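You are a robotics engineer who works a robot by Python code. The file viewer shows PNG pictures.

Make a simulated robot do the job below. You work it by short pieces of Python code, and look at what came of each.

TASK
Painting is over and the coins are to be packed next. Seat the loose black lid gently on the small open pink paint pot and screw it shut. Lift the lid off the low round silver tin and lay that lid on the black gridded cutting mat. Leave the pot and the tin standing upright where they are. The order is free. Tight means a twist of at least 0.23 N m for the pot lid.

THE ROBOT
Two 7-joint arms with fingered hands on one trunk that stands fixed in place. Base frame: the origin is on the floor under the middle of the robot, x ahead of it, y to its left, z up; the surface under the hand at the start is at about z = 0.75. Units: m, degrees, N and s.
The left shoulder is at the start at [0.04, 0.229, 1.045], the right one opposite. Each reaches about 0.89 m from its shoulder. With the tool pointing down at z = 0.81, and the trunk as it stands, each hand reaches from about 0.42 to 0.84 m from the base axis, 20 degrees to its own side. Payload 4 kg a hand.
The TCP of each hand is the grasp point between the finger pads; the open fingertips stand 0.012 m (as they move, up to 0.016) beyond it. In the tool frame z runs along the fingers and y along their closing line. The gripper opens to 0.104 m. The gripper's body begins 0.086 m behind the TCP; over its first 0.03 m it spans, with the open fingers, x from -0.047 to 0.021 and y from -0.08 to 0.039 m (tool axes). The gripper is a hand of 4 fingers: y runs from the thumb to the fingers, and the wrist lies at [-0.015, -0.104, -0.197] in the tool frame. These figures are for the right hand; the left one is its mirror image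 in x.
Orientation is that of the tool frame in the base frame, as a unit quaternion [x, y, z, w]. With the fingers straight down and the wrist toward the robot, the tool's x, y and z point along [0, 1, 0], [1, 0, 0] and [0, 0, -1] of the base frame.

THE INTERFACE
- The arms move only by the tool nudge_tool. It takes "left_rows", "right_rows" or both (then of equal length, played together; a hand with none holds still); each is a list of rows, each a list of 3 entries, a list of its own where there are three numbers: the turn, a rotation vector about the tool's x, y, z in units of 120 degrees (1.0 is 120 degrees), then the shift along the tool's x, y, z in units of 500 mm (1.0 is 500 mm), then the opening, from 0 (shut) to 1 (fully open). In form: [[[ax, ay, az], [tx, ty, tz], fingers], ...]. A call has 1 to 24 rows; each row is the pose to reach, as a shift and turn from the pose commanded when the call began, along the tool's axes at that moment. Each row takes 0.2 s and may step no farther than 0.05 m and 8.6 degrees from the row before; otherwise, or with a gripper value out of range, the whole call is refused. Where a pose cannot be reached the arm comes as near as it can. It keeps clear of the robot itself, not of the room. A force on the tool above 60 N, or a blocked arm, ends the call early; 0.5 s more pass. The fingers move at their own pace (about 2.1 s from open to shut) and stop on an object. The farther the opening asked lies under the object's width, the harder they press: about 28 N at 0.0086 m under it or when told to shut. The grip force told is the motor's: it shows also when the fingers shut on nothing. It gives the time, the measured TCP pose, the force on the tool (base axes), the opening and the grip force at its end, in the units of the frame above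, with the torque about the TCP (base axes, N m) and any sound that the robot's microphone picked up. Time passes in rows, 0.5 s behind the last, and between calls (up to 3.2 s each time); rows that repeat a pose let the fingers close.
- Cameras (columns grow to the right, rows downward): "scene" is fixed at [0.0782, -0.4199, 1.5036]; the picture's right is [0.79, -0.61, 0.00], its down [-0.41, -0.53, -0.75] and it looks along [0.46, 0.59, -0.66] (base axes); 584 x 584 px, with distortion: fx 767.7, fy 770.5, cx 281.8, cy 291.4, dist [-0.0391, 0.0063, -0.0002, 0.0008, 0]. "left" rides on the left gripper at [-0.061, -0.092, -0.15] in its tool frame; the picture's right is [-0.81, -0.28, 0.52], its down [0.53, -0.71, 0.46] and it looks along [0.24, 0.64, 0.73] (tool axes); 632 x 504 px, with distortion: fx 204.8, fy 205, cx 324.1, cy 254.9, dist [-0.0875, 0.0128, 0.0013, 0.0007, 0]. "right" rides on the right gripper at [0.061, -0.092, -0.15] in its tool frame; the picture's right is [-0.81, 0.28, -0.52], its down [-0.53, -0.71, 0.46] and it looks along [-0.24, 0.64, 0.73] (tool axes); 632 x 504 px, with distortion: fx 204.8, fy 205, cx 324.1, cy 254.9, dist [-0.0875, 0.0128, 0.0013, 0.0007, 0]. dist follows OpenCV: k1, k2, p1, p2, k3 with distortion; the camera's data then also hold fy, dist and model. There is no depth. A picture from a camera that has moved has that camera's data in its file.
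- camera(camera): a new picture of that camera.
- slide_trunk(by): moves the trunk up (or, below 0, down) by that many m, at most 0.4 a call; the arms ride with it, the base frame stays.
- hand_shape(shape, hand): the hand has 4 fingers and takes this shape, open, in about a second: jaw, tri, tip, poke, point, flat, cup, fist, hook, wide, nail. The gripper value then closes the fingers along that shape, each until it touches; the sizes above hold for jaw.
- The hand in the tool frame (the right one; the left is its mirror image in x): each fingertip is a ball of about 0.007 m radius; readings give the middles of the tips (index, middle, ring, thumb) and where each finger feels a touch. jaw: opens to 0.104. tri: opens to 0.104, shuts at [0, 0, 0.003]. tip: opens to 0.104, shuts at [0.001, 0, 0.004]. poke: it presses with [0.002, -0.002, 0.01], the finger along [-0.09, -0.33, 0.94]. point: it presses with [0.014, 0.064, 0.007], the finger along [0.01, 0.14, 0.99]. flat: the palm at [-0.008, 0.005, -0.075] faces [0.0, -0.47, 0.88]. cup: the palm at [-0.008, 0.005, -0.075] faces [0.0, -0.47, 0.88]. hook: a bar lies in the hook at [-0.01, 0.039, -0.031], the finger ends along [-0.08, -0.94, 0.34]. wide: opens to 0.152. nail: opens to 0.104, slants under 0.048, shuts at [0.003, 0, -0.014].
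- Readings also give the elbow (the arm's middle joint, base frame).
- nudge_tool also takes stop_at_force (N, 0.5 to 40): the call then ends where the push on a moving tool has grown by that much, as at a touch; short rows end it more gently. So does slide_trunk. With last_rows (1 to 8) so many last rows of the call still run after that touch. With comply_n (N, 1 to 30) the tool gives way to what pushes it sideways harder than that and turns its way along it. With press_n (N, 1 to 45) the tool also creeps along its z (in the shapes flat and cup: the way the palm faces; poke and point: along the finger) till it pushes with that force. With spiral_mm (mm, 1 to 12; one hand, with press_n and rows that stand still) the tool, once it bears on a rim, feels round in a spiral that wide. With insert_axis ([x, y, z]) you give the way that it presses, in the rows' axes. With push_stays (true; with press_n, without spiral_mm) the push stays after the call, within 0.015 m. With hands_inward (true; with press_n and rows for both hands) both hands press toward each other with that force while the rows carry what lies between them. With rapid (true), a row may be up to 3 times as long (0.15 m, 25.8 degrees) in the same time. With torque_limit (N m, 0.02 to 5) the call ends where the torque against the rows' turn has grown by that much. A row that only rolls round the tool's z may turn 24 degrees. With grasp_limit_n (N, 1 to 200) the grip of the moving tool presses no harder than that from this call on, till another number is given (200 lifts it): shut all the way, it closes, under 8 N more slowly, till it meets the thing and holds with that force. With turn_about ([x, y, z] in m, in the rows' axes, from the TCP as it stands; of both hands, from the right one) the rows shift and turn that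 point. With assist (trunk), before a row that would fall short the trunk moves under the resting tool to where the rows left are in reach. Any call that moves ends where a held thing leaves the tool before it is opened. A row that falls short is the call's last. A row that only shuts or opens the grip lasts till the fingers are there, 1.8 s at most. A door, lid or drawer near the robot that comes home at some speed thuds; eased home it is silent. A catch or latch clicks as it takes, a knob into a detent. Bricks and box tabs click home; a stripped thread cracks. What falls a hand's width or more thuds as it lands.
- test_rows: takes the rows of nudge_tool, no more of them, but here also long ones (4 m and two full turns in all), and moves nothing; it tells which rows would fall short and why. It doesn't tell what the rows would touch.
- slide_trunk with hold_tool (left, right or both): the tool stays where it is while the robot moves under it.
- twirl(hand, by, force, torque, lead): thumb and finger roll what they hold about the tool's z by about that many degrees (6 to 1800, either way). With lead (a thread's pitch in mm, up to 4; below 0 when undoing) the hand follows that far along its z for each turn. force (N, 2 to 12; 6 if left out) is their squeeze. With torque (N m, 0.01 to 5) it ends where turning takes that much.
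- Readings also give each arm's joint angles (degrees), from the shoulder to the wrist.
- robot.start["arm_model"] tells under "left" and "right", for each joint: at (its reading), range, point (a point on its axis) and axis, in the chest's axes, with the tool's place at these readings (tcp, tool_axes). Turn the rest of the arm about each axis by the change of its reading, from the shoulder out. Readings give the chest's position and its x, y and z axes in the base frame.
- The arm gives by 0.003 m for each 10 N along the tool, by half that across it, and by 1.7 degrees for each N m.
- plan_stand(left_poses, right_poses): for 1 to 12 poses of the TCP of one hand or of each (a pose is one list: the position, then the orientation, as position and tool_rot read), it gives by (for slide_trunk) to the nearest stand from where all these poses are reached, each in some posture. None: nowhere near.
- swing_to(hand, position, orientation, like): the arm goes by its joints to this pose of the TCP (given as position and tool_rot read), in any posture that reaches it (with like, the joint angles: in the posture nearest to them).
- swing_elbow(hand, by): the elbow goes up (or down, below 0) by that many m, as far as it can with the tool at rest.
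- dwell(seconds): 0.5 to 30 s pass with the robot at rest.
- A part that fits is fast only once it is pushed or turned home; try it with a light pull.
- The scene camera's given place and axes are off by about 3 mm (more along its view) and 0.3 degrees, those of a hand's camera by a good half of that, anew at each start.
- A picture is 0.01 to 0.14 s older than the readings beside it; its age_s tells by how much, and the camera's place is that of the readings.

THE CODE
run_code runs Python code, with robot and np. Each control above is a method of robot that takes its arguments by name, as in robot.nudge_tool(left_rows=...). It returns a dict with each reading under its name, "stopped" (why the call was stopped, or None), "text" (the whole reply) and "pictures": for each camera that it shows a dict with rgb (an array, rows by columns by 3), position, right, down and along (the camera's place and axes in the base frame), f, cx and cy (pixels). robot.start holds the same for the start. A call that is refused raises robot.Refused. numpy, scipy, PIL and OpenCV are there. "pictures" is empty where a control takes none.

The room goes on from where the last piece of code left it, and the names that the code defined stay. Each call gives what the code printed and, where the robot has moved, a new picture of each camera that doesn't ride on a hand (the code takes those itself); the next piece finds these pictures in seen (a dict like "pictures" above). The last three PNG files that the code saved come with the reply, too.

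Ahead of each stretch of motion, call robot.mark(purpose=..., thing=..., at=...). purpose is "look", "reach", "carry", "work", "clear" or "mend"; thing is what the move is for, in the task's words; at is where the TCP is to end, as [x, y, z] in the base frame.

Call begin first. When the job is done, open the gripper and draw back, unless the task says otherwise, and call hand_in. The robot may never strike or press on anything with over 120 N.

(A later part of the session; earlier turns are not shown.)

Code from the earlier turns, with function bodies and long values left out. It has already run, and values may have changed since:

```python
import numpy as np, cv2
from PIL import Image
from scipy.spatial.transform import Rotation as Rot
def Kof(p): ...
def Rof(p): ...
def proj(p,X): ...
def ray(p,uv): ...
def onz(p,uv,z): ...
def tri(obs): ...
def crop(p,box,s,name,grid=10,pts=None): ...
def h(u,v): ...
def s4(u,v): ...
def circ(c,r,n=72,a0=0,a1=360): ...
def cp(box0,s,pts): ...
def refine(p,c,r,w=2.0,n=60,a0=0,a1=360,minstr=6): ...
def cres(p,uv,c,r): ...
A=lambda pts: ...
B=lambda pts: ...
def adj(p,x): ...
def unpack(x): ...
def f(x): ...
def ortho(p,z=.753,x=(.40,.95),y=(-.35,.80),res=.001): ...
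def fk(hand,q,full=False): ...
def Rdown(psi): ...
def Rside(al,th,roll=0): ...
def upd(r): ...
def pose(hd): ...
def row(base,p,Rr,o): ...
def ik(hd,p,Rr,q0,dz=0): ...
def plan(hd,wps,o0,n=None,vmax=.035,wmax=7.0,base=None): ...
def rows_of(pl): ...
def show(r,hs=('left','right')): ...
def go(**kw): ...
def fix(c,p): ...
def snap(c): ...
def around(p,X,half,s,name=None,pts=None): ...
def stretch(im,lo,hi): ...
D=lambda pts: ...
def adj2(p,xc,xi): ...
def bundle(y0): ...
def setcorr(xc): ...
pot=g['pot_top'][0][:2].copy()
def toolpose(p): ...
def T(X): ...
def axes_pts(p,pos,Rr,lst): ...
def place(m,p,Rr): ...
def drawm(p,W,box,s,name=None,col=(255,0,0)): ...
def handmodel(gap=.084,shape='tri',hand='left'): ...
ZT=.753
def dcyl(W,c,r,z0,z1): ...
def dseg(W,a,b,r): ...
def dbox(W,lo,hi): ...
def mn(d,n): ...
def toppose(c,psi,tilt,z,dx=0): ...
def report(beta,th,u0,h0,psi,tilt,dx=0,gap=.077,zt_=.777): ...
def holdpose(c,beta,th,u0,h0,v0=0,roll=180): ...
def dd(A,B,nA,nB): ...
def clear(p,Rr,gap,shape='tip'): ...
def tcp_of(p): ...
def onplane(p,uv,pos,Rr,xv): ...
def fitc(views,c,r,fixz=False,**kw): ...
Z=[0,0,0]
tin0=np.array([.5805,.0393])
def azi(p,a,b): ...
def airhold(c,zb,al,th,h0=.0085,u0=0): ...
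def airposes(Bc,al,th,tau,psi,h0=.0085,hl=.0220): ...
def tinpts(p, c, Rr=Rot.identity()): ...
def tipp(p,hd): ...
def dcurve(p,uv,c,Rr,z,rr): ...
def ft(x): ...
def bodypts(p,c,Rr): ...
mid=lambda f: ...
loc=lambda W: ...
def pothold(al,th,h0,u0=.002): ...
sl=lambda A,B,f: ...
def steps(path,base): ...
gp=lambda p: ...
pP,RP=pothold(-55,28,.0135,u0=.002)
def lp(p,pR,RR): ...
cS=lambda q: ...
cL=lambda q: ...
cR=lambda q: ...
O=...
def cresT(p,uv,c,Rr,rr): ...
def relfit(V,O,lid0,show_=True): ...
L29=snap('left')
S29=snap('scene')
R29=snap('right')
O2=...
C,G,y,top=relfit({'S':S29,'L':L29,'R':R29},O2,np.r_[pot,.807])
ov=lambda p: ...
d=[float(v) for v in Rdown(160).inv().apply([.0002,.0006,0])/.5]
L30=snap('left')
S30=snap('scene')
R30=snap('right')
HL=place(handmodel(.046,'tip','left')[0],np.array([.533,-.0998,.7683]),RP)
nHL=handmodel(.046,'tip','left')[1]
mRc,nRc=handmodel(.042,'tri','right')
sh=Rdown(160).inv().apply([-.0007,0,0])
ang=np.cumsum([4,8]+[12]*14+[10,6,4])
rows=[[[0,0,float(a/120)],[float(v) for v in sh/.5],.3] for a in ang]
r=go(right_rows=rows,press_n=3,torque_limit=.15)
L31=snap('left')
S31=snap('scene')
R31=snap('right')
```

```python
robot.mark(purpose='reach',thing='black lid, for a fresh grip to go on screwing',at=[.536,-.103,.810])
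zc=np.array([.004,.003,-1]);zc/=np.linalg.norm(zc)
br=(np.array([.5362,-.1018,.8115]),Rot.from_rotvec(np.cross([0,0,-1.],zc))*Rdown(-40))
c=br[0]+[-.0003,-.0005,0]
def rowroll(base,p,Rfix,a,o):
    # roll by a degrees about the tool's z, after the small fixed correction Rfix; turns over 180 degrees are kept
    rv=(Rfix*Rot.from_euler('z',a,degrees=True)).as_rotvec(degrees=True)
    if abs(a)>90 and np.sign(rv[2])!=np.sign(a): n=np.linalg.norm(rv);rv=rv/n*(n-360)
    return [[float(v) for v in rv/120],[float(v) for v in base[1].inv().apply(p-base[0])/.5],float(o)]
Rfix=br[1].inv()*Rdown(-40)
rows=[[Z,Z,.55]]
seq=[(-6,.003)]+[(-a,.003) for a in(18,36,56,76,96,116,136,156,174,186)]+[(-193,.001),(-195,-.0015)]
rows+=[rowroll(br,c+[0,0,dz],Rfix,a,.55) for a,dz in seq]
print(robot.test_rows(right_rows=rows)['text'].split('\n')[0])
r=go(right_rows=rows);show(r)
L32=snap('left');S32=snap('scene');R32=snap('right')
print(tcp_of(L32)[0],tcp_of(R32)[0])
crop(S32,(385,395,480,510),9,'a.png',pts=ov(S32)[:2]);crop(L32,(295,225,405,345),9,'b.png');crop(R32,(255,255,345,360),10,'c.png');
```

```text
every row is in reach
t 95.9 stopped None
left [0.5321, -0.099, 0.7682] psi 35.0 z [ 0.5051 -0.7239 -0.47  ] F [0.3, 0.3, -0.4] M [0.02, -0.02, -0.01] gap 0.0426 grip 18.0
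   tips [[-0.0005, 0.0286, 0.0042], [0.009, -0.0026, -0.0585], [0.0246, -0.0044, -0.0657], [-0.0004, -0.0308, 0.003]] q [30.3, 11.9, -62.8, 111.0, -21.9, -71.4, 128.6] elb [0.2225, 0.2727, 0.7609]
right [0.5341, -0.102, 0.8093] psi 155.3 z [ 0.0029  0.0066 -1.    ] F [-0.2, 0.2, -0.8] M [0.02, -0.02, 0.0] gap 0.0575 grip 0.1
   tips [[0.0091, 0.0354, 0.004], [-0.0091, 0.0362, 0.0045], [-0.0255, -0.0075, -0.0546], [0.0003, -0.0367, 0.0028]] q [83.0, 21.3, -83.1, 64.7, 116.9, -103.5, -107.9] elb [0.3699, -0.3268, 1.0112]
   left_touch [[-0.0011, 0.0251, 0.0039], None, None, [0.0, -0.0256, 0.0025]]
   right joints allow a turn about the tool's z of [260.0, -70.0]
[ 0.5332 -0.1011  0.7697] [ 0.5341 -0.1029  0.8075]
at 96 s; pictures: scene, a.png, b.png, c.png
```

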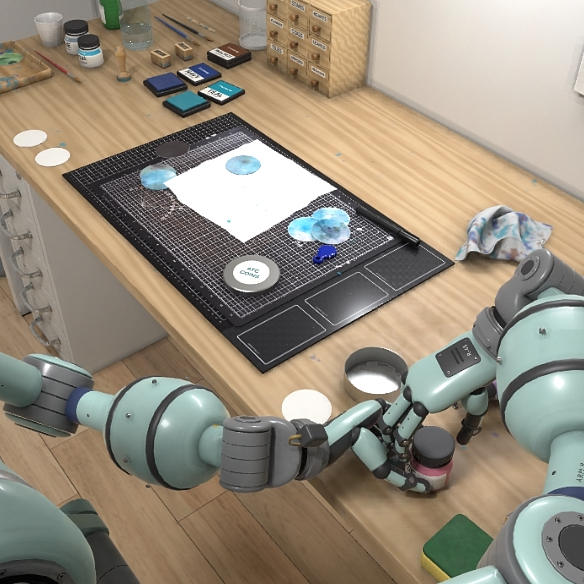

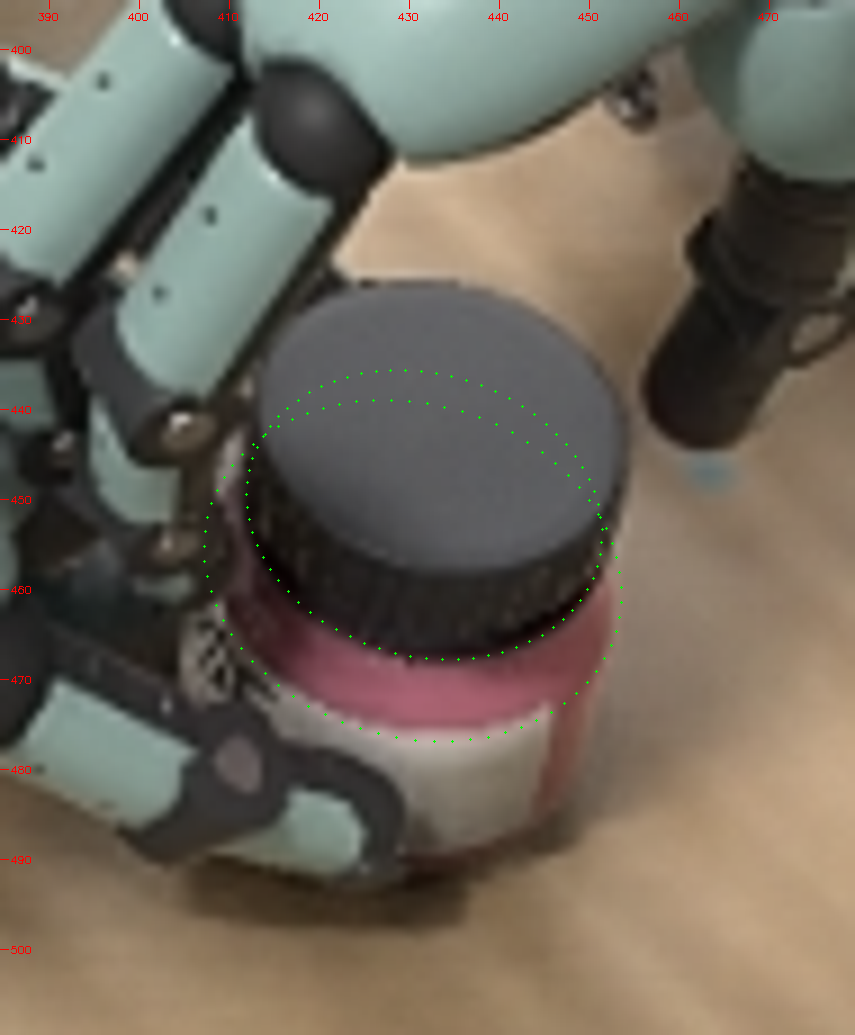

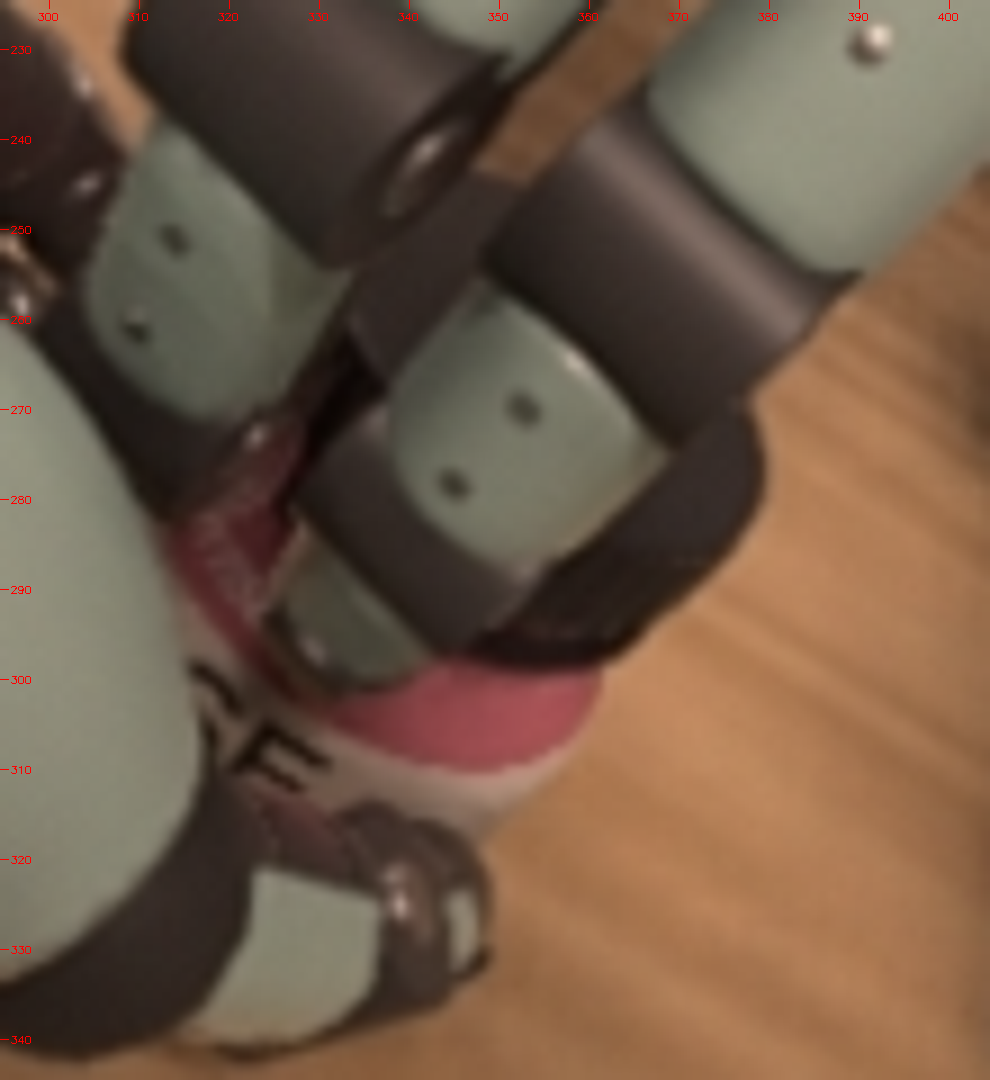

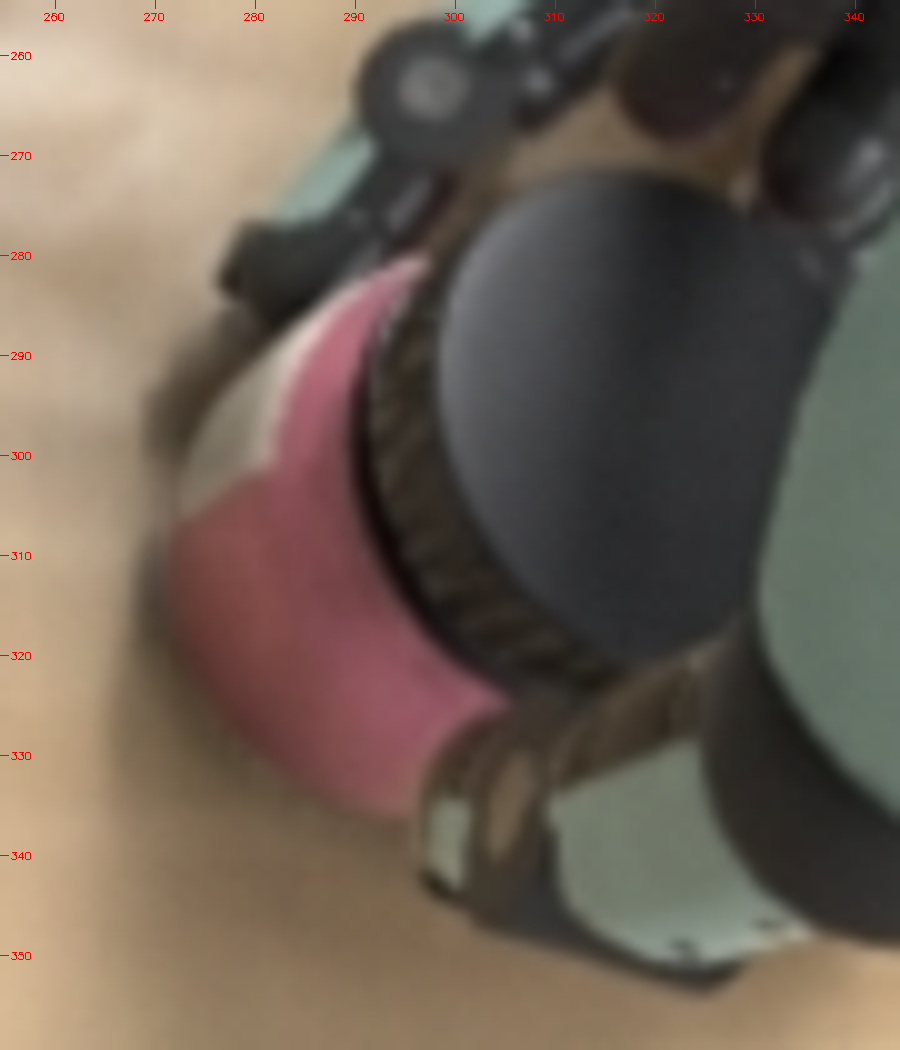

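```python
d=[-.001/.5,-.0003/.5,0]
r=go(right_rows=[[Z,d,.3],[Z,d,.3]],grasp_limit_n=17);show(r)
robot.mark(purpose='work',thing='screw the black lid shut on the pink paint pot',at=[.536,-.102,.808])
ang=np.cumsum([4,7]+[9]*19+[6,4])
rows=[[[0,0,float(a/120)],Z,.3] for a in ang]
r=go(right_rows=rows,press_n=2,torque_limit=.13);show(r)
L33=snap('left');S33=snap('scene');R33=snap('right')
print(tcp_of(L33)[0],tcp_of(R33)[0])
crop(S33,(385,395,480,510),9,'a.png',pts=ov(S33)[:2]);crop(L33,(295,225,405,345),9,'b.png');crop(R33,(255,255,345,360),10,'c.png');
```

```text
t 96.8 stopped None
left [0.532, -0.099, 0.7687] psi 35.1 z [ 0.5071 -0.7236 -0.4682] F [0.0, 1.0, -0.3] M [0.02, -0.01, 0.01] gap 0.0426 grip 17.9
   tips [[-0.0005, 0.0286, 0.0042], [0.009, -0.0026, -0.0585], [0.0246, -0.0044, -0.0657], [-0.0004, -0.0308, 0.003]] q [30.3, 11.9, -62.8, 111.1, -21.8, -71.4, 128.6] elb [0.2225, 0.2727, 0.7609]
right [0.5345, -0.1011, 0.8087] psi 155.1 z [ 0.0029  0.0066 -1.    ] F [0.3, -0.4, 0.0] M [-0.02, -0.01, -0.01] gap 0.0413 grip 17.0
   tips [[0.0092, 0.0273, 0.0038], [-0.0091, 0.0271, 0.0042], [-0.0252, -0.0066, -0.0569], [-0.0008, -0.0286, 0.0023]] q [83.1, 21.2, -83.1, 64.5, 116.8, -103.4, -107.9] elb [0.3696, -0.3265, 1.0122]
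   left_touch [[-0.0014, 0.0243, 0.0043], None, None, [-0.0002, -0.0257, 0.0022]]
   right_touch [[0.0069, 0.0223, 0.0034], [-0.0069, 0.0221, 0.0025], None, [0.0003, -0.0218, 0.0022]]
   right joints allow a turn about the tool's z of [260.0, -70.0]
t 99.1 stopped stopped in row 10 (right hand): the torque grew by the amount asked; the commanded pose is now the measured one
left [0.5324, -0.0986, 0.7684] psi 34.8 z [ 0.5031 -0.726  -0.4689] F [0.5, 0.9, 0.6] M [-0.01, 0.02, -0.15] gap 0.0428 grip 18.0
   tips [[-0.0005, 0.0286, 0.0042], [0.009, -0.0026, -0.0585], [0.0246, -0.0044, -0.0657], [-0.0004, -0.0308, 0.003]] q [30.3, 12.0, -62.8, 111.2, -21.6, -71.1, 128.5] elb [0.225, 0.2742, 0.7629]
right [0.5339, -0.1021, 0.8076] psi 91.5 z [ 0.  0. -1.] F [-0.2, -0.5, 1.5] M [-0.02, 0.07, 0.17] gap 0.0371 grip 16.6
   tips [[0.0092, 0.0258, 0.0047], [-0.009, 0.0262, 0.0045], [-0.0248, -0.0031, -0.066], [0.0011, -0.0282, 0.0032]] q [77.9, 40.8, -78.6, 92.6, 106.0, -65.7, -45.6] elb [0.3152, -0.4321, 0.9952]
   left_touch [[0.0001, 0.0244, 0.0033], None, None, [-0.0004, -0.0256, 0.0027]]
   right_touch [[0.0065, 0.0219, 0.0035], [-0.0062, 0.0213, 0.0032], None, [0.0001, -0.0227, 0.0025]]
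   right joints allow a turn about the tool's z of [200.0, -130.0]
   stopped in row 10 (right hand) the torque grew by the amount asked; the commanded pose is now the measured one
[ 0.5342 -0.0991  0.769 ] [ 0.5342 -0.1023  0.8057]
at 99 s; pictures: scene, a.png, b.png, c.png
```

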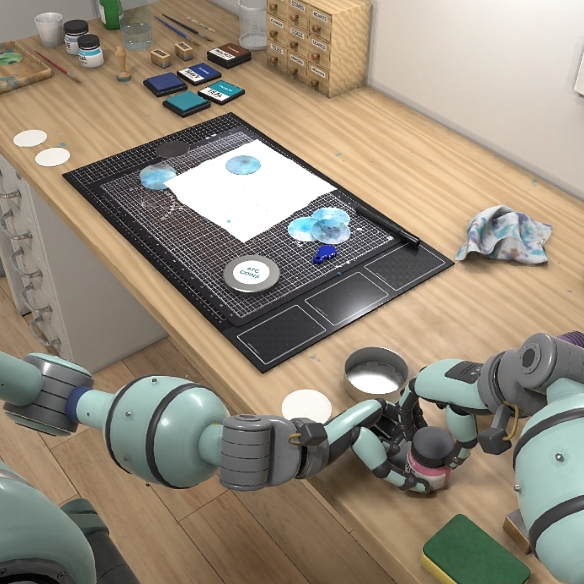

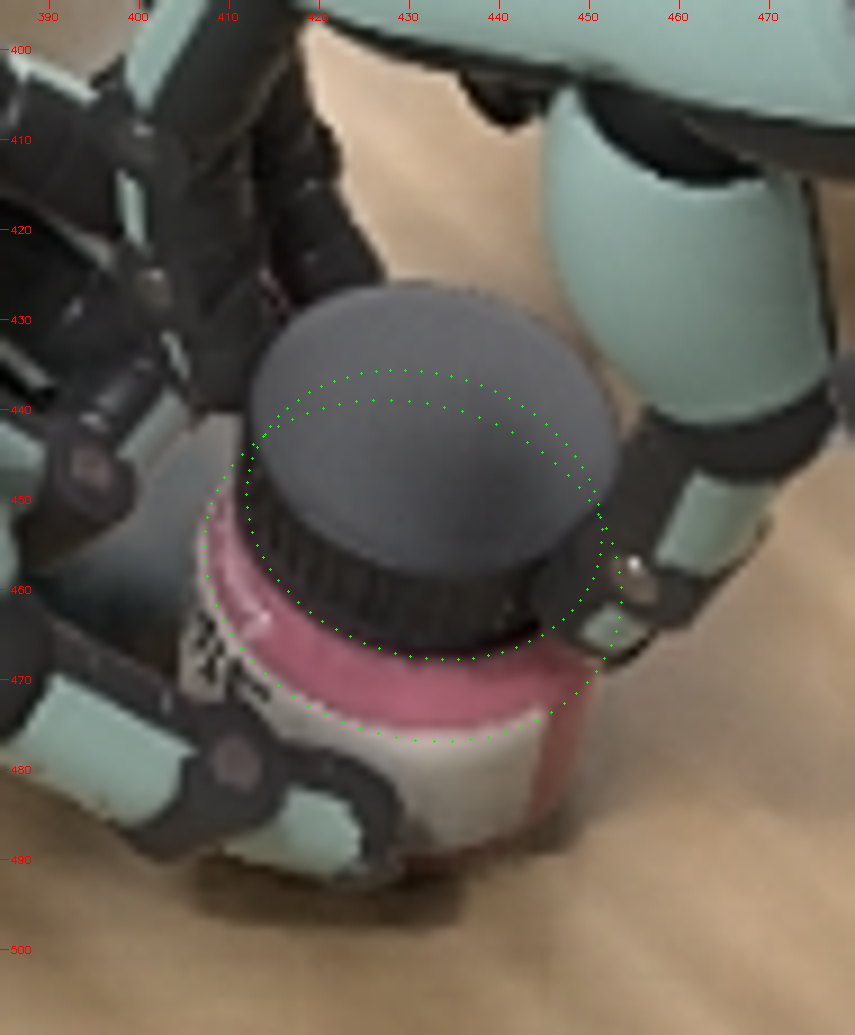

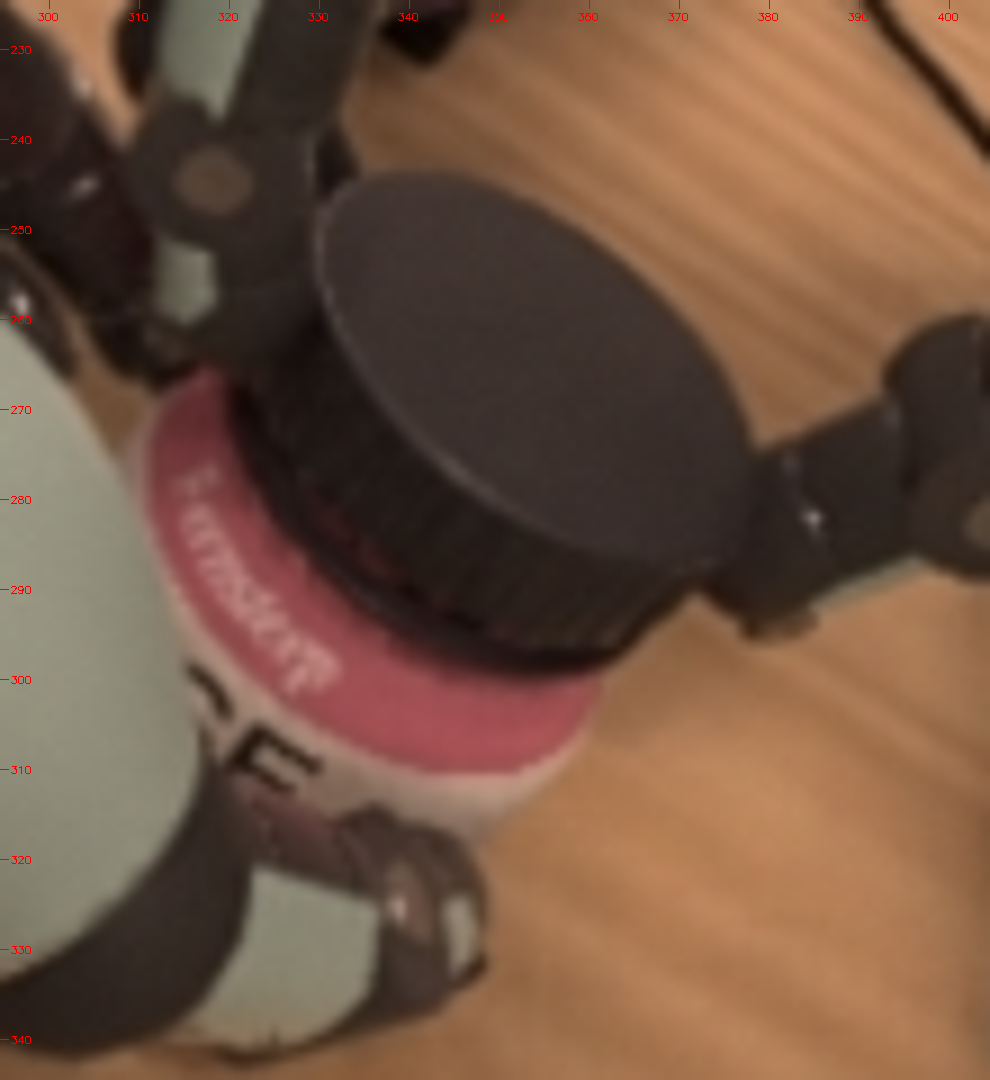

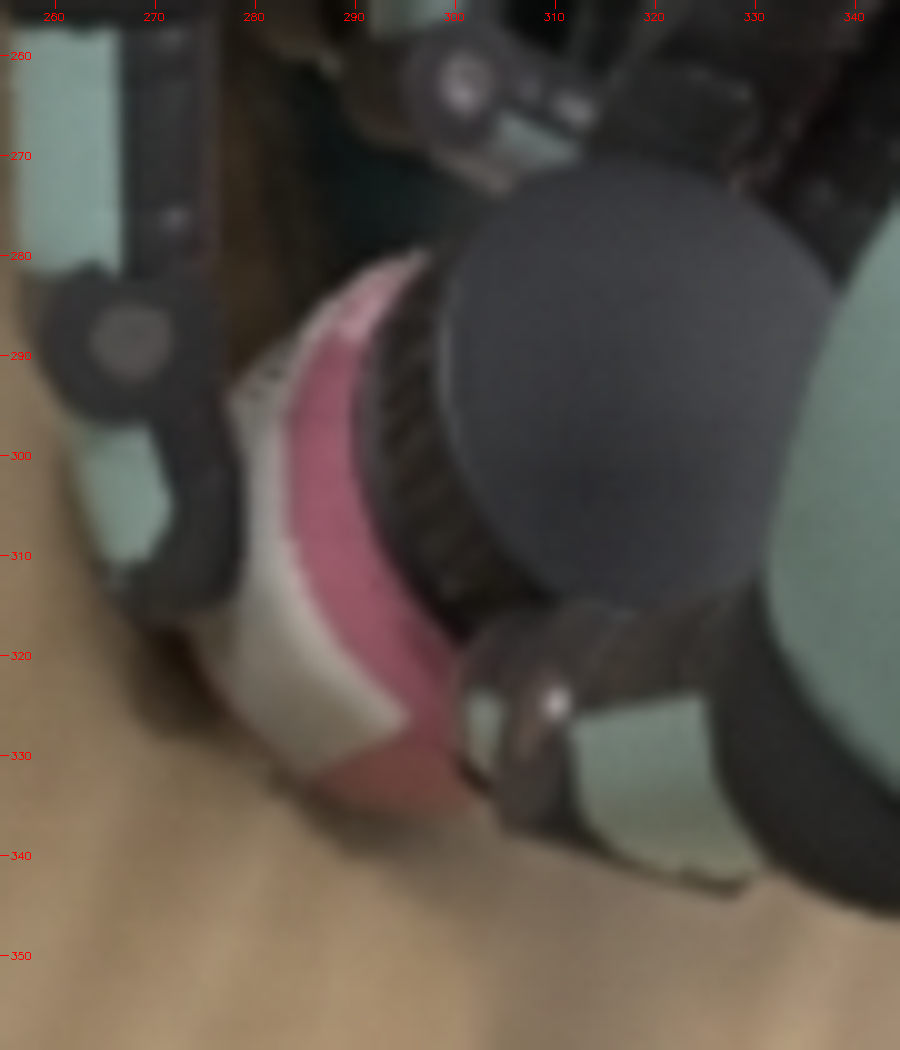

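```python
rows=[[[0,0,float(a/120)],Z,.3] for a in np.arange(1,11)*2.0]
r=go(right_rows=rows,torque_limit=.16);show(r)
L34=snap('left');S34=snap('scene');R34=snap('right')
crop(S34,(385,395,480,510),9,'a.png',pts=ov(S34)[:2]);crop(L34,(295,225,405,345),9,'b.png');crop(R34,(255,255,345,360),10,'c.png');
```

```text
t 100.8 stopped stopped in row 5 (right hand): the torque grew by the amount asked; the commanded pose is now the measured one
left [0.5322, -0.099, 0.7698] psi 34.2 z [ 0.494  -0.7318 -0.4695] F [-0.6, -0.1, 0.6] M [-0.01, 0.02, -0.28] gap 0.0428 grip 18.1
   tips [[-0.0005, 0.0286, 0.0042], [0.009, -0.0026, -0.0585], [0.0246, -0.0044, -0.0657], [0.0007, -0.0313, 0.0035]] q [30.5, 12.4, -62.7, 111.3, -20.7, -70.5, 128.2] elb [0.224, 0.2779, 0.759]
right [0.5327, -0.1017, 0.8075] psi 84.2 z [-0.008   0.0004 -1.    ] F [0.0, -0.4, -0.4] M [0.02, -0.02, 0.24] gap 0.0366 grip 16.8
   tips [[0.0083, 0.0255, 0.0045], [-0.009, 0.0262, 0.0045], [-0.0248, -0.0031, -0.066], [-0.0014, -0.0274, 0.0028]] q [78.0, 42.5, -79.3, 96.3, 101.9, -62.1, -36.0] elb [0.3103, -0.44, 0.9982]
   left_touch [[0.0003, 0.0241, 0.004], None, None, [0.001, -0.0256, 0.0025]]
   right_touch [[0.0073, 0.0223, 0.0045], [-0.0072, 0.0224, 0.0032], None, [-0.0013, -0.0231, 0.002]]
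   right joints allow a turn about the tool's z of [190.0, -140.0]
   stopped in row 5 (right hand) the torque grew by the amount asked; the commanded pose is now the measured one
at 101 s; pictures: scene, a.png, b.png, c.png
```

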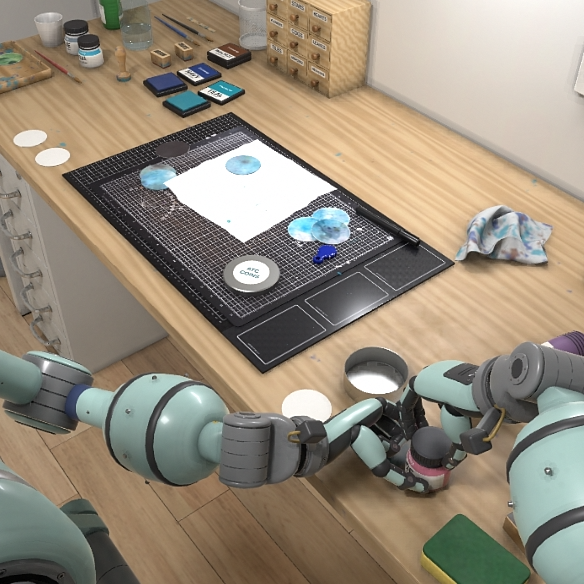

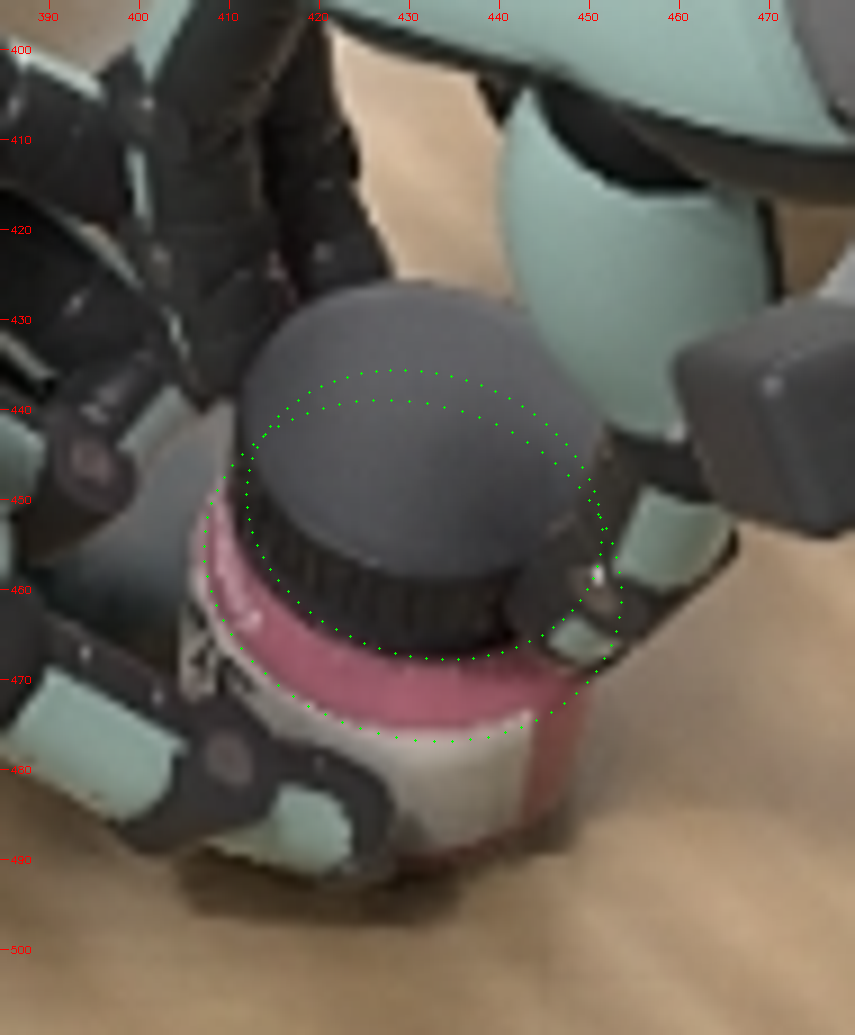

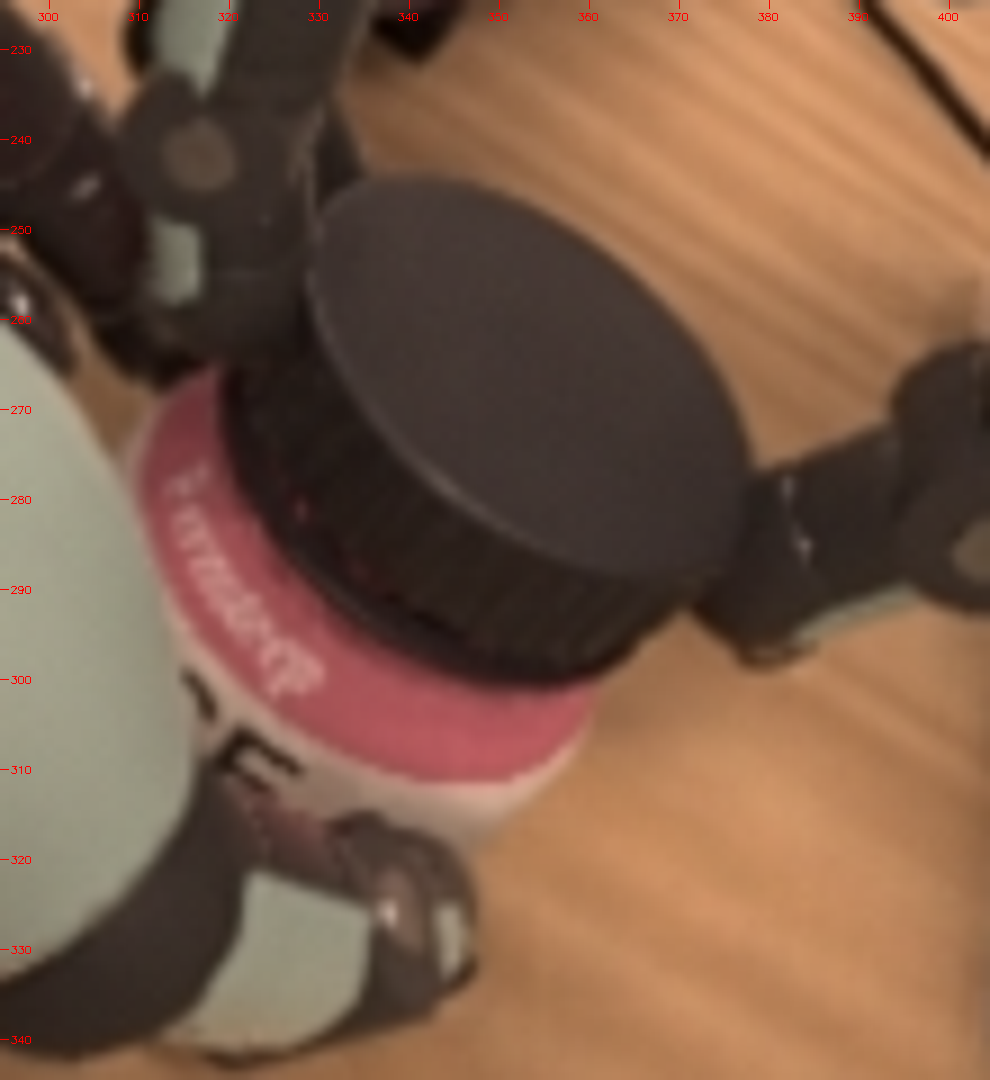

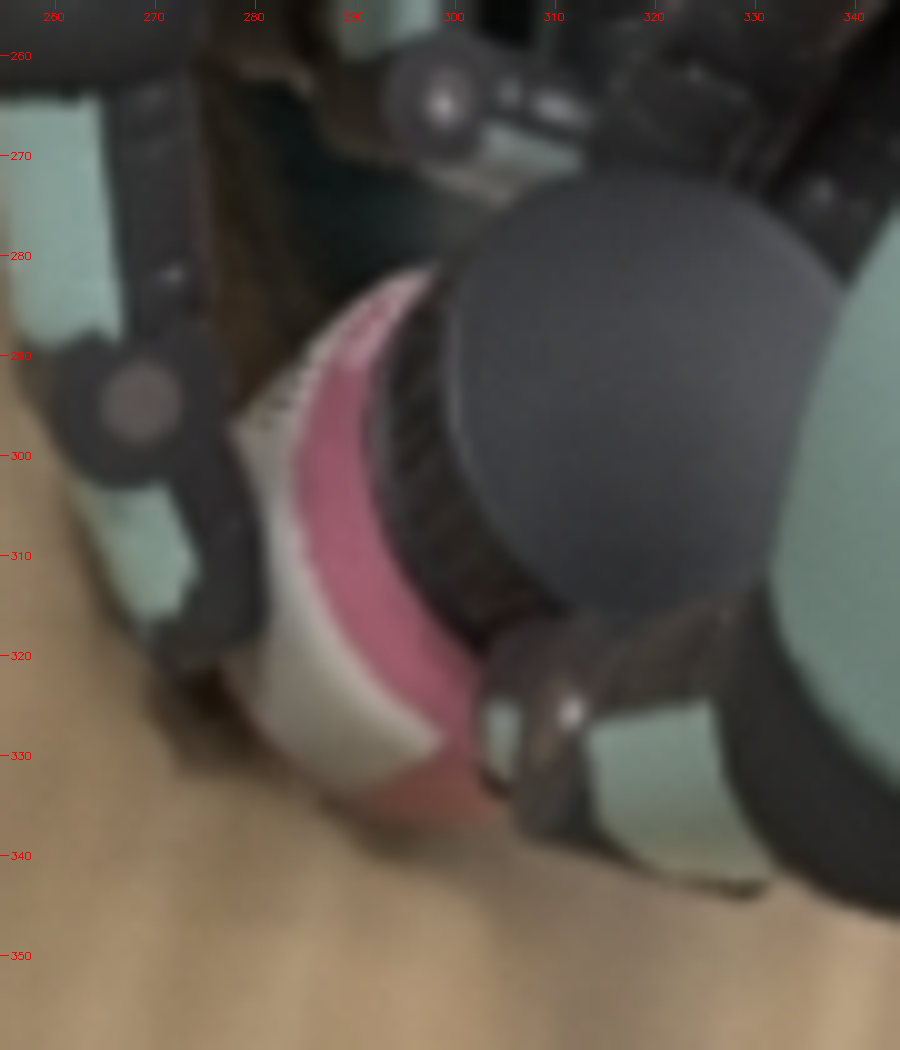

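```python
rows=[[[0,0,float(a/120)],Z,.3] for a in (1.5,3,4.5)]
r=go(right_rows=rows,torque_limit=.15);show(r)
L35=snap('left');S35=snap('scene');R35=snap('right')
crop(S35,(385,395,480,510),9,'a.png',pts=ov(S35)[:2]);crop(L35,(295,225,405,345),9,'b.png');crop(R35,(255,255,345,360),10,'c.png');
```

```text
t 101.8 stopped None
left [0.5333, -0.0987, 0.7695] psi 34.0 z [ 0.4899 -0.733  -0.4719] F [0.1, -1.0, -1.3] M [0.0, 0.04, -0.39] gap 0.0428 grip 18.2
   tips [[-0.0005, 0.0286, 0.0042], [0.009, -0.0026, -0.0585], [0.0246, -0.0044, -0.0657], [0.0001, -0.0303, 0.0028]] q [30.5, 12.4, -62.7, 111.3, -20.6, -70.4, 128.1] elb [0.224, 0.2779, 0.759]
right [0.5325, -0.1019, 0.8083] psi 79.8 z [-0.0043 -0.0036 -1.    ] F [0.0, 0.9, -0.3] M [0.04, 0.0, 0.34] gap 0.0367 grip 17.1
   tips [[0.0083, 0.0255, 0.0045], [-0.009, 0.0262, 0.0045], [-0.0248, -0.0031, -0.066], [-0.0014, -0.0274, 0.0028]] q [78.2, 43.5, -79.8, 98.3, 99.0, -60.1, -30.3] elb [0.3059, -0.4454, 0.9983]
   left_touch [[-0.0011, 0.0236, 0.0033], None, None, [0.0016, -0.0262, 0.0019]]
   right_touch [[0.007, 0.0217, 0.0044], [-0.0074, 0.0222, 0.0028], None, [-0.0012, -0.0231, 0.0021]]
   right joints allow a turn about the tool's z of [190.0, -140.0]
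at 102 s; pictures: scene, a.png, b.png, c.png
```

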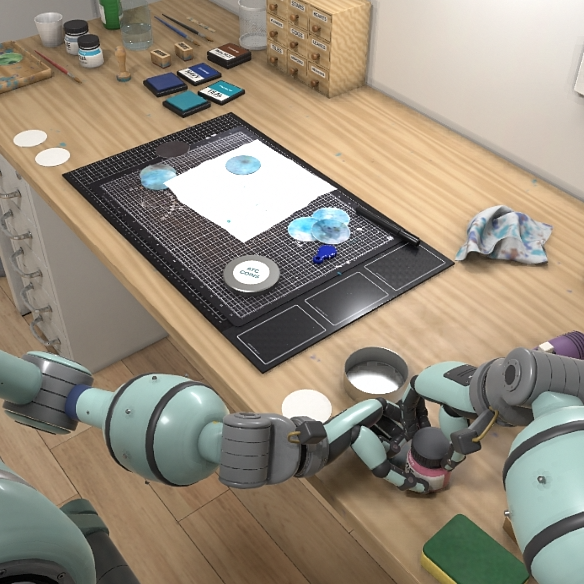

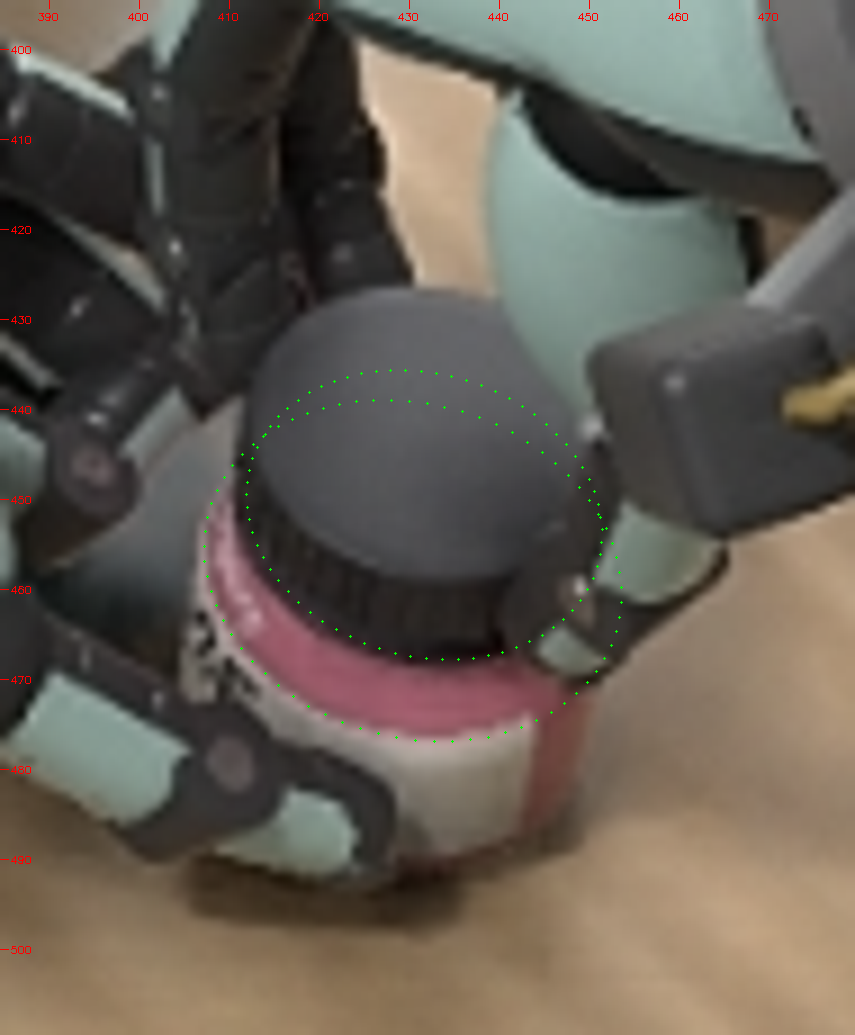

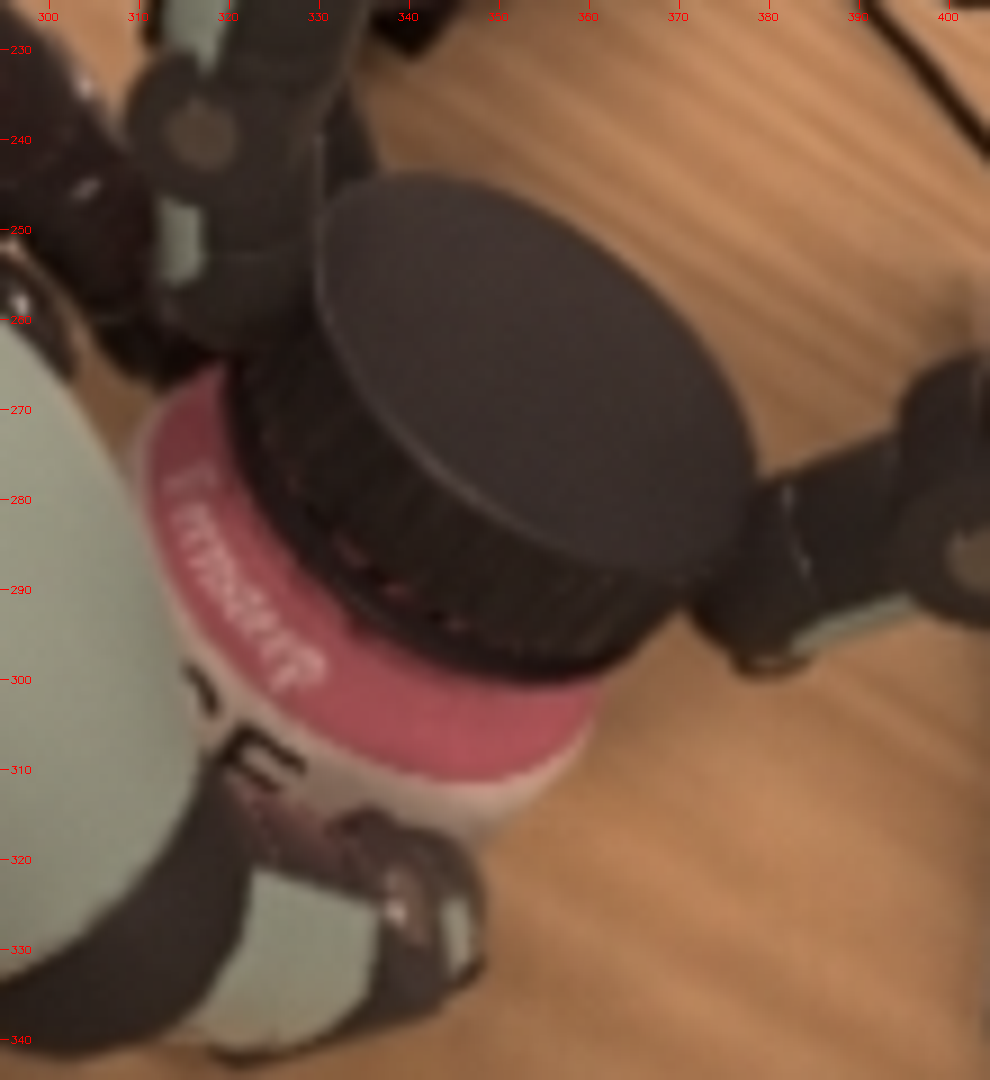

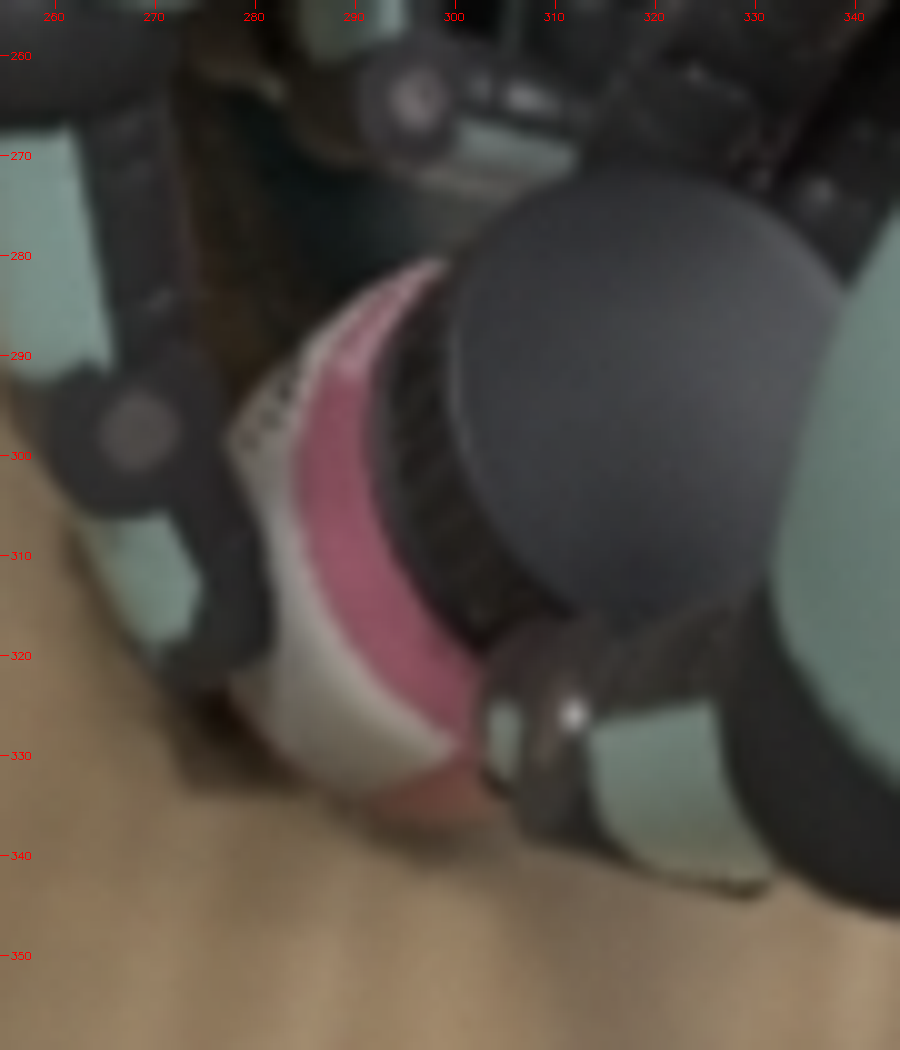

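```python
robot.mark(purpose='clear',thing='pink paint pot with its lid screwed on',at=[.51,-.21,.94])
r=go(right_rows=[[Z,Z,.52],[Z,[0,0,-.004/.5],.52],[Z,[0,0,-.014/.5],.52],[Z,[0,0,-.028/.5],.52]]);show(r)
br=(np.array([.5325,-.1019,.836]),Rdown(80));bl=(np.array([.533,-.0992,.769]),RP)
plR=plan('right',[(np.array([.527,-.125,.89]),Rdown(70),1),(np.array([.51,-.23,.94]),Rdown(45),1)],1,n=9,base=br)
plL=plan('left',[(bl[0]+RP.apply([0,0,-.05])+[0,0,.005],RP,.8),(np.array([.48,.04,.89]),RP,1)],.8,n=9,base=bl,vmax=.03)
pathL=[(p,Rr,.8 if i<4 else 1) for i,(p,Rr,o) in enumerate(plL[0])]
wv=[]
for (a,Ra,oa),(b_,Rb_,ob) in zip(pathL,plR[0]):
    m1,n1=handmodel(oa*.102,'tip');W=place(m1,a,Ra);m2,n2=handmodel(.102,'tri','right');H=place(m2,b_,Rb_)
    wv.append((mn(dcyl(W,tin0,.041,ZT,.781),n1)[0],mn(dcyl(W,pot,.026,ZT,.811),n1)[0],dd(H,W,n2,n1)[0]))
print(wv)
rl=[[Z,Z,.8]]+rows_of((pathL,bl));rr=[[Z,[0,0,-.002/.5],.52]]+rows_of(plR)
t=robot.test_rows(left_rows=rl,right_rows=rr)['text'].split('\n')[0];print(t)
assert t.startswith('every') and min(min(v) for v in wv)>3
r=go(left_rows=rl,right_rows=rr);show(r)
L36=snap('left');S36=snap('scene');R36=snap('right')
crop(S36,(200,225,480,520),4,'a.png');crop(L36,(200,200,560,504),3,'b.png');Image.fromarray(R36['rgb']).resize((1264,1008),Image.LANCZOS).save('c.png')
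```

```text
t 104.0 stopped None
left [0.5336, -0.0982, 0.7697] psi 34.6 z [ 0.4969 -0.7283 -0.4719] F [0.4, 0.5, -0.9] M [-0.02, 0.02, 0.06] gap 0.0425 grip 18.0
   tips [[-0.0003, 0.0276, 0.0044], [0.009, -0.0026, -0.0585], [0.0246, -0.0044, -0.0657], [0.0005, -0.0316, 0.0031]] q [30.4, 12.2, -62.7, 111.2, -21.2, -70.9, 128.4] elb [0.2281, 0.2748, 0.7634]
right [0.533, -0.1022, 0.8361] psi 79.2 z [-0.0024 -0.0038 -1.    ] F [0.2, -0.3, 0.8] M [-0.01, -0.01, 0.0] gap 0.0542 grip 0.0
   tips [[0.0072, 0.0345, 0.0037], [-0.0084, 0.0341, 0.004], [-0.0246, -0.0071, -0.0557], [-0.0003, -0.035, 0.0033]] q [80.5, 43.5, -78.4, 98.9, 100.0, -62.5, -28.2] elb [0.3092, -0.4453, 1.0131]
   left_touch [[-0.0002, 0.0236, 0.0038], None, None, [-0.0006, -0.0266, 0.0018]]
   right joints allow a turn about the tool's z of [190.0, -140.0]
[(44.1, 13.9, 14.3), (40.9, 19.8, 37.1), (37.7, 35.5, 64.8), (38.8, 50.1, 91.0), (46.6, 73.2, 120.2), (64.2, 94.0, 142.9), (83.5, 116.6, 174.1), (97.8, 132.5, 199.7), (102.7, 137.9, 209.0)]
every row is in reach
t 106.6 stopped None
left [0.4819, 0.0423, 0.8906] psi 34.6 z [ 0.4969 -0.7283 -0.4719] F [-0.5, 1.2, -0.5] M [-0.02, -0.02, -0.02] gap 0.0925 grip 0.0
   tips [[-0.0003, 0.0585, 0.002], [0.0094, -0.0041, -0.0468], [0.0249, -0.0069, -0.056], [0.0006, -0.0599, 0.0022]] q [32.5, 31.9, -48.1, 142.9, -0.1, -86.0, 120.9] elb [0.2215, 0.3909, 0.8018]
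right [0.5096, -0.2296, 0.9407] psi 44.0 z [-0.0097 -0.0024 -0.9999] F [0.1, 0.9, 0.1] M [-0.01, 0.04, 0.01] gap 0.0978 grip 0.2
   tips [[0.0082, 0.0559, 0.0044], [-0.0087, 0.0594, 0.0043], [-0.0246, -0.0071, -0.0557], [0.0004, -0.0589, 0.0019]] q [92.8, 64.8, -76.7, 114.1, 93.4, -67.1, 6.6] elb [0.2101, -0.5286, 1.064]
   left joints allow a turn about the tool's z of [350.0, -60.0]
   right joints allow a turn about the tool's z of [180.0, -170.0]
at 107 s; pictures: scene, a.png, b.png, c.png
```

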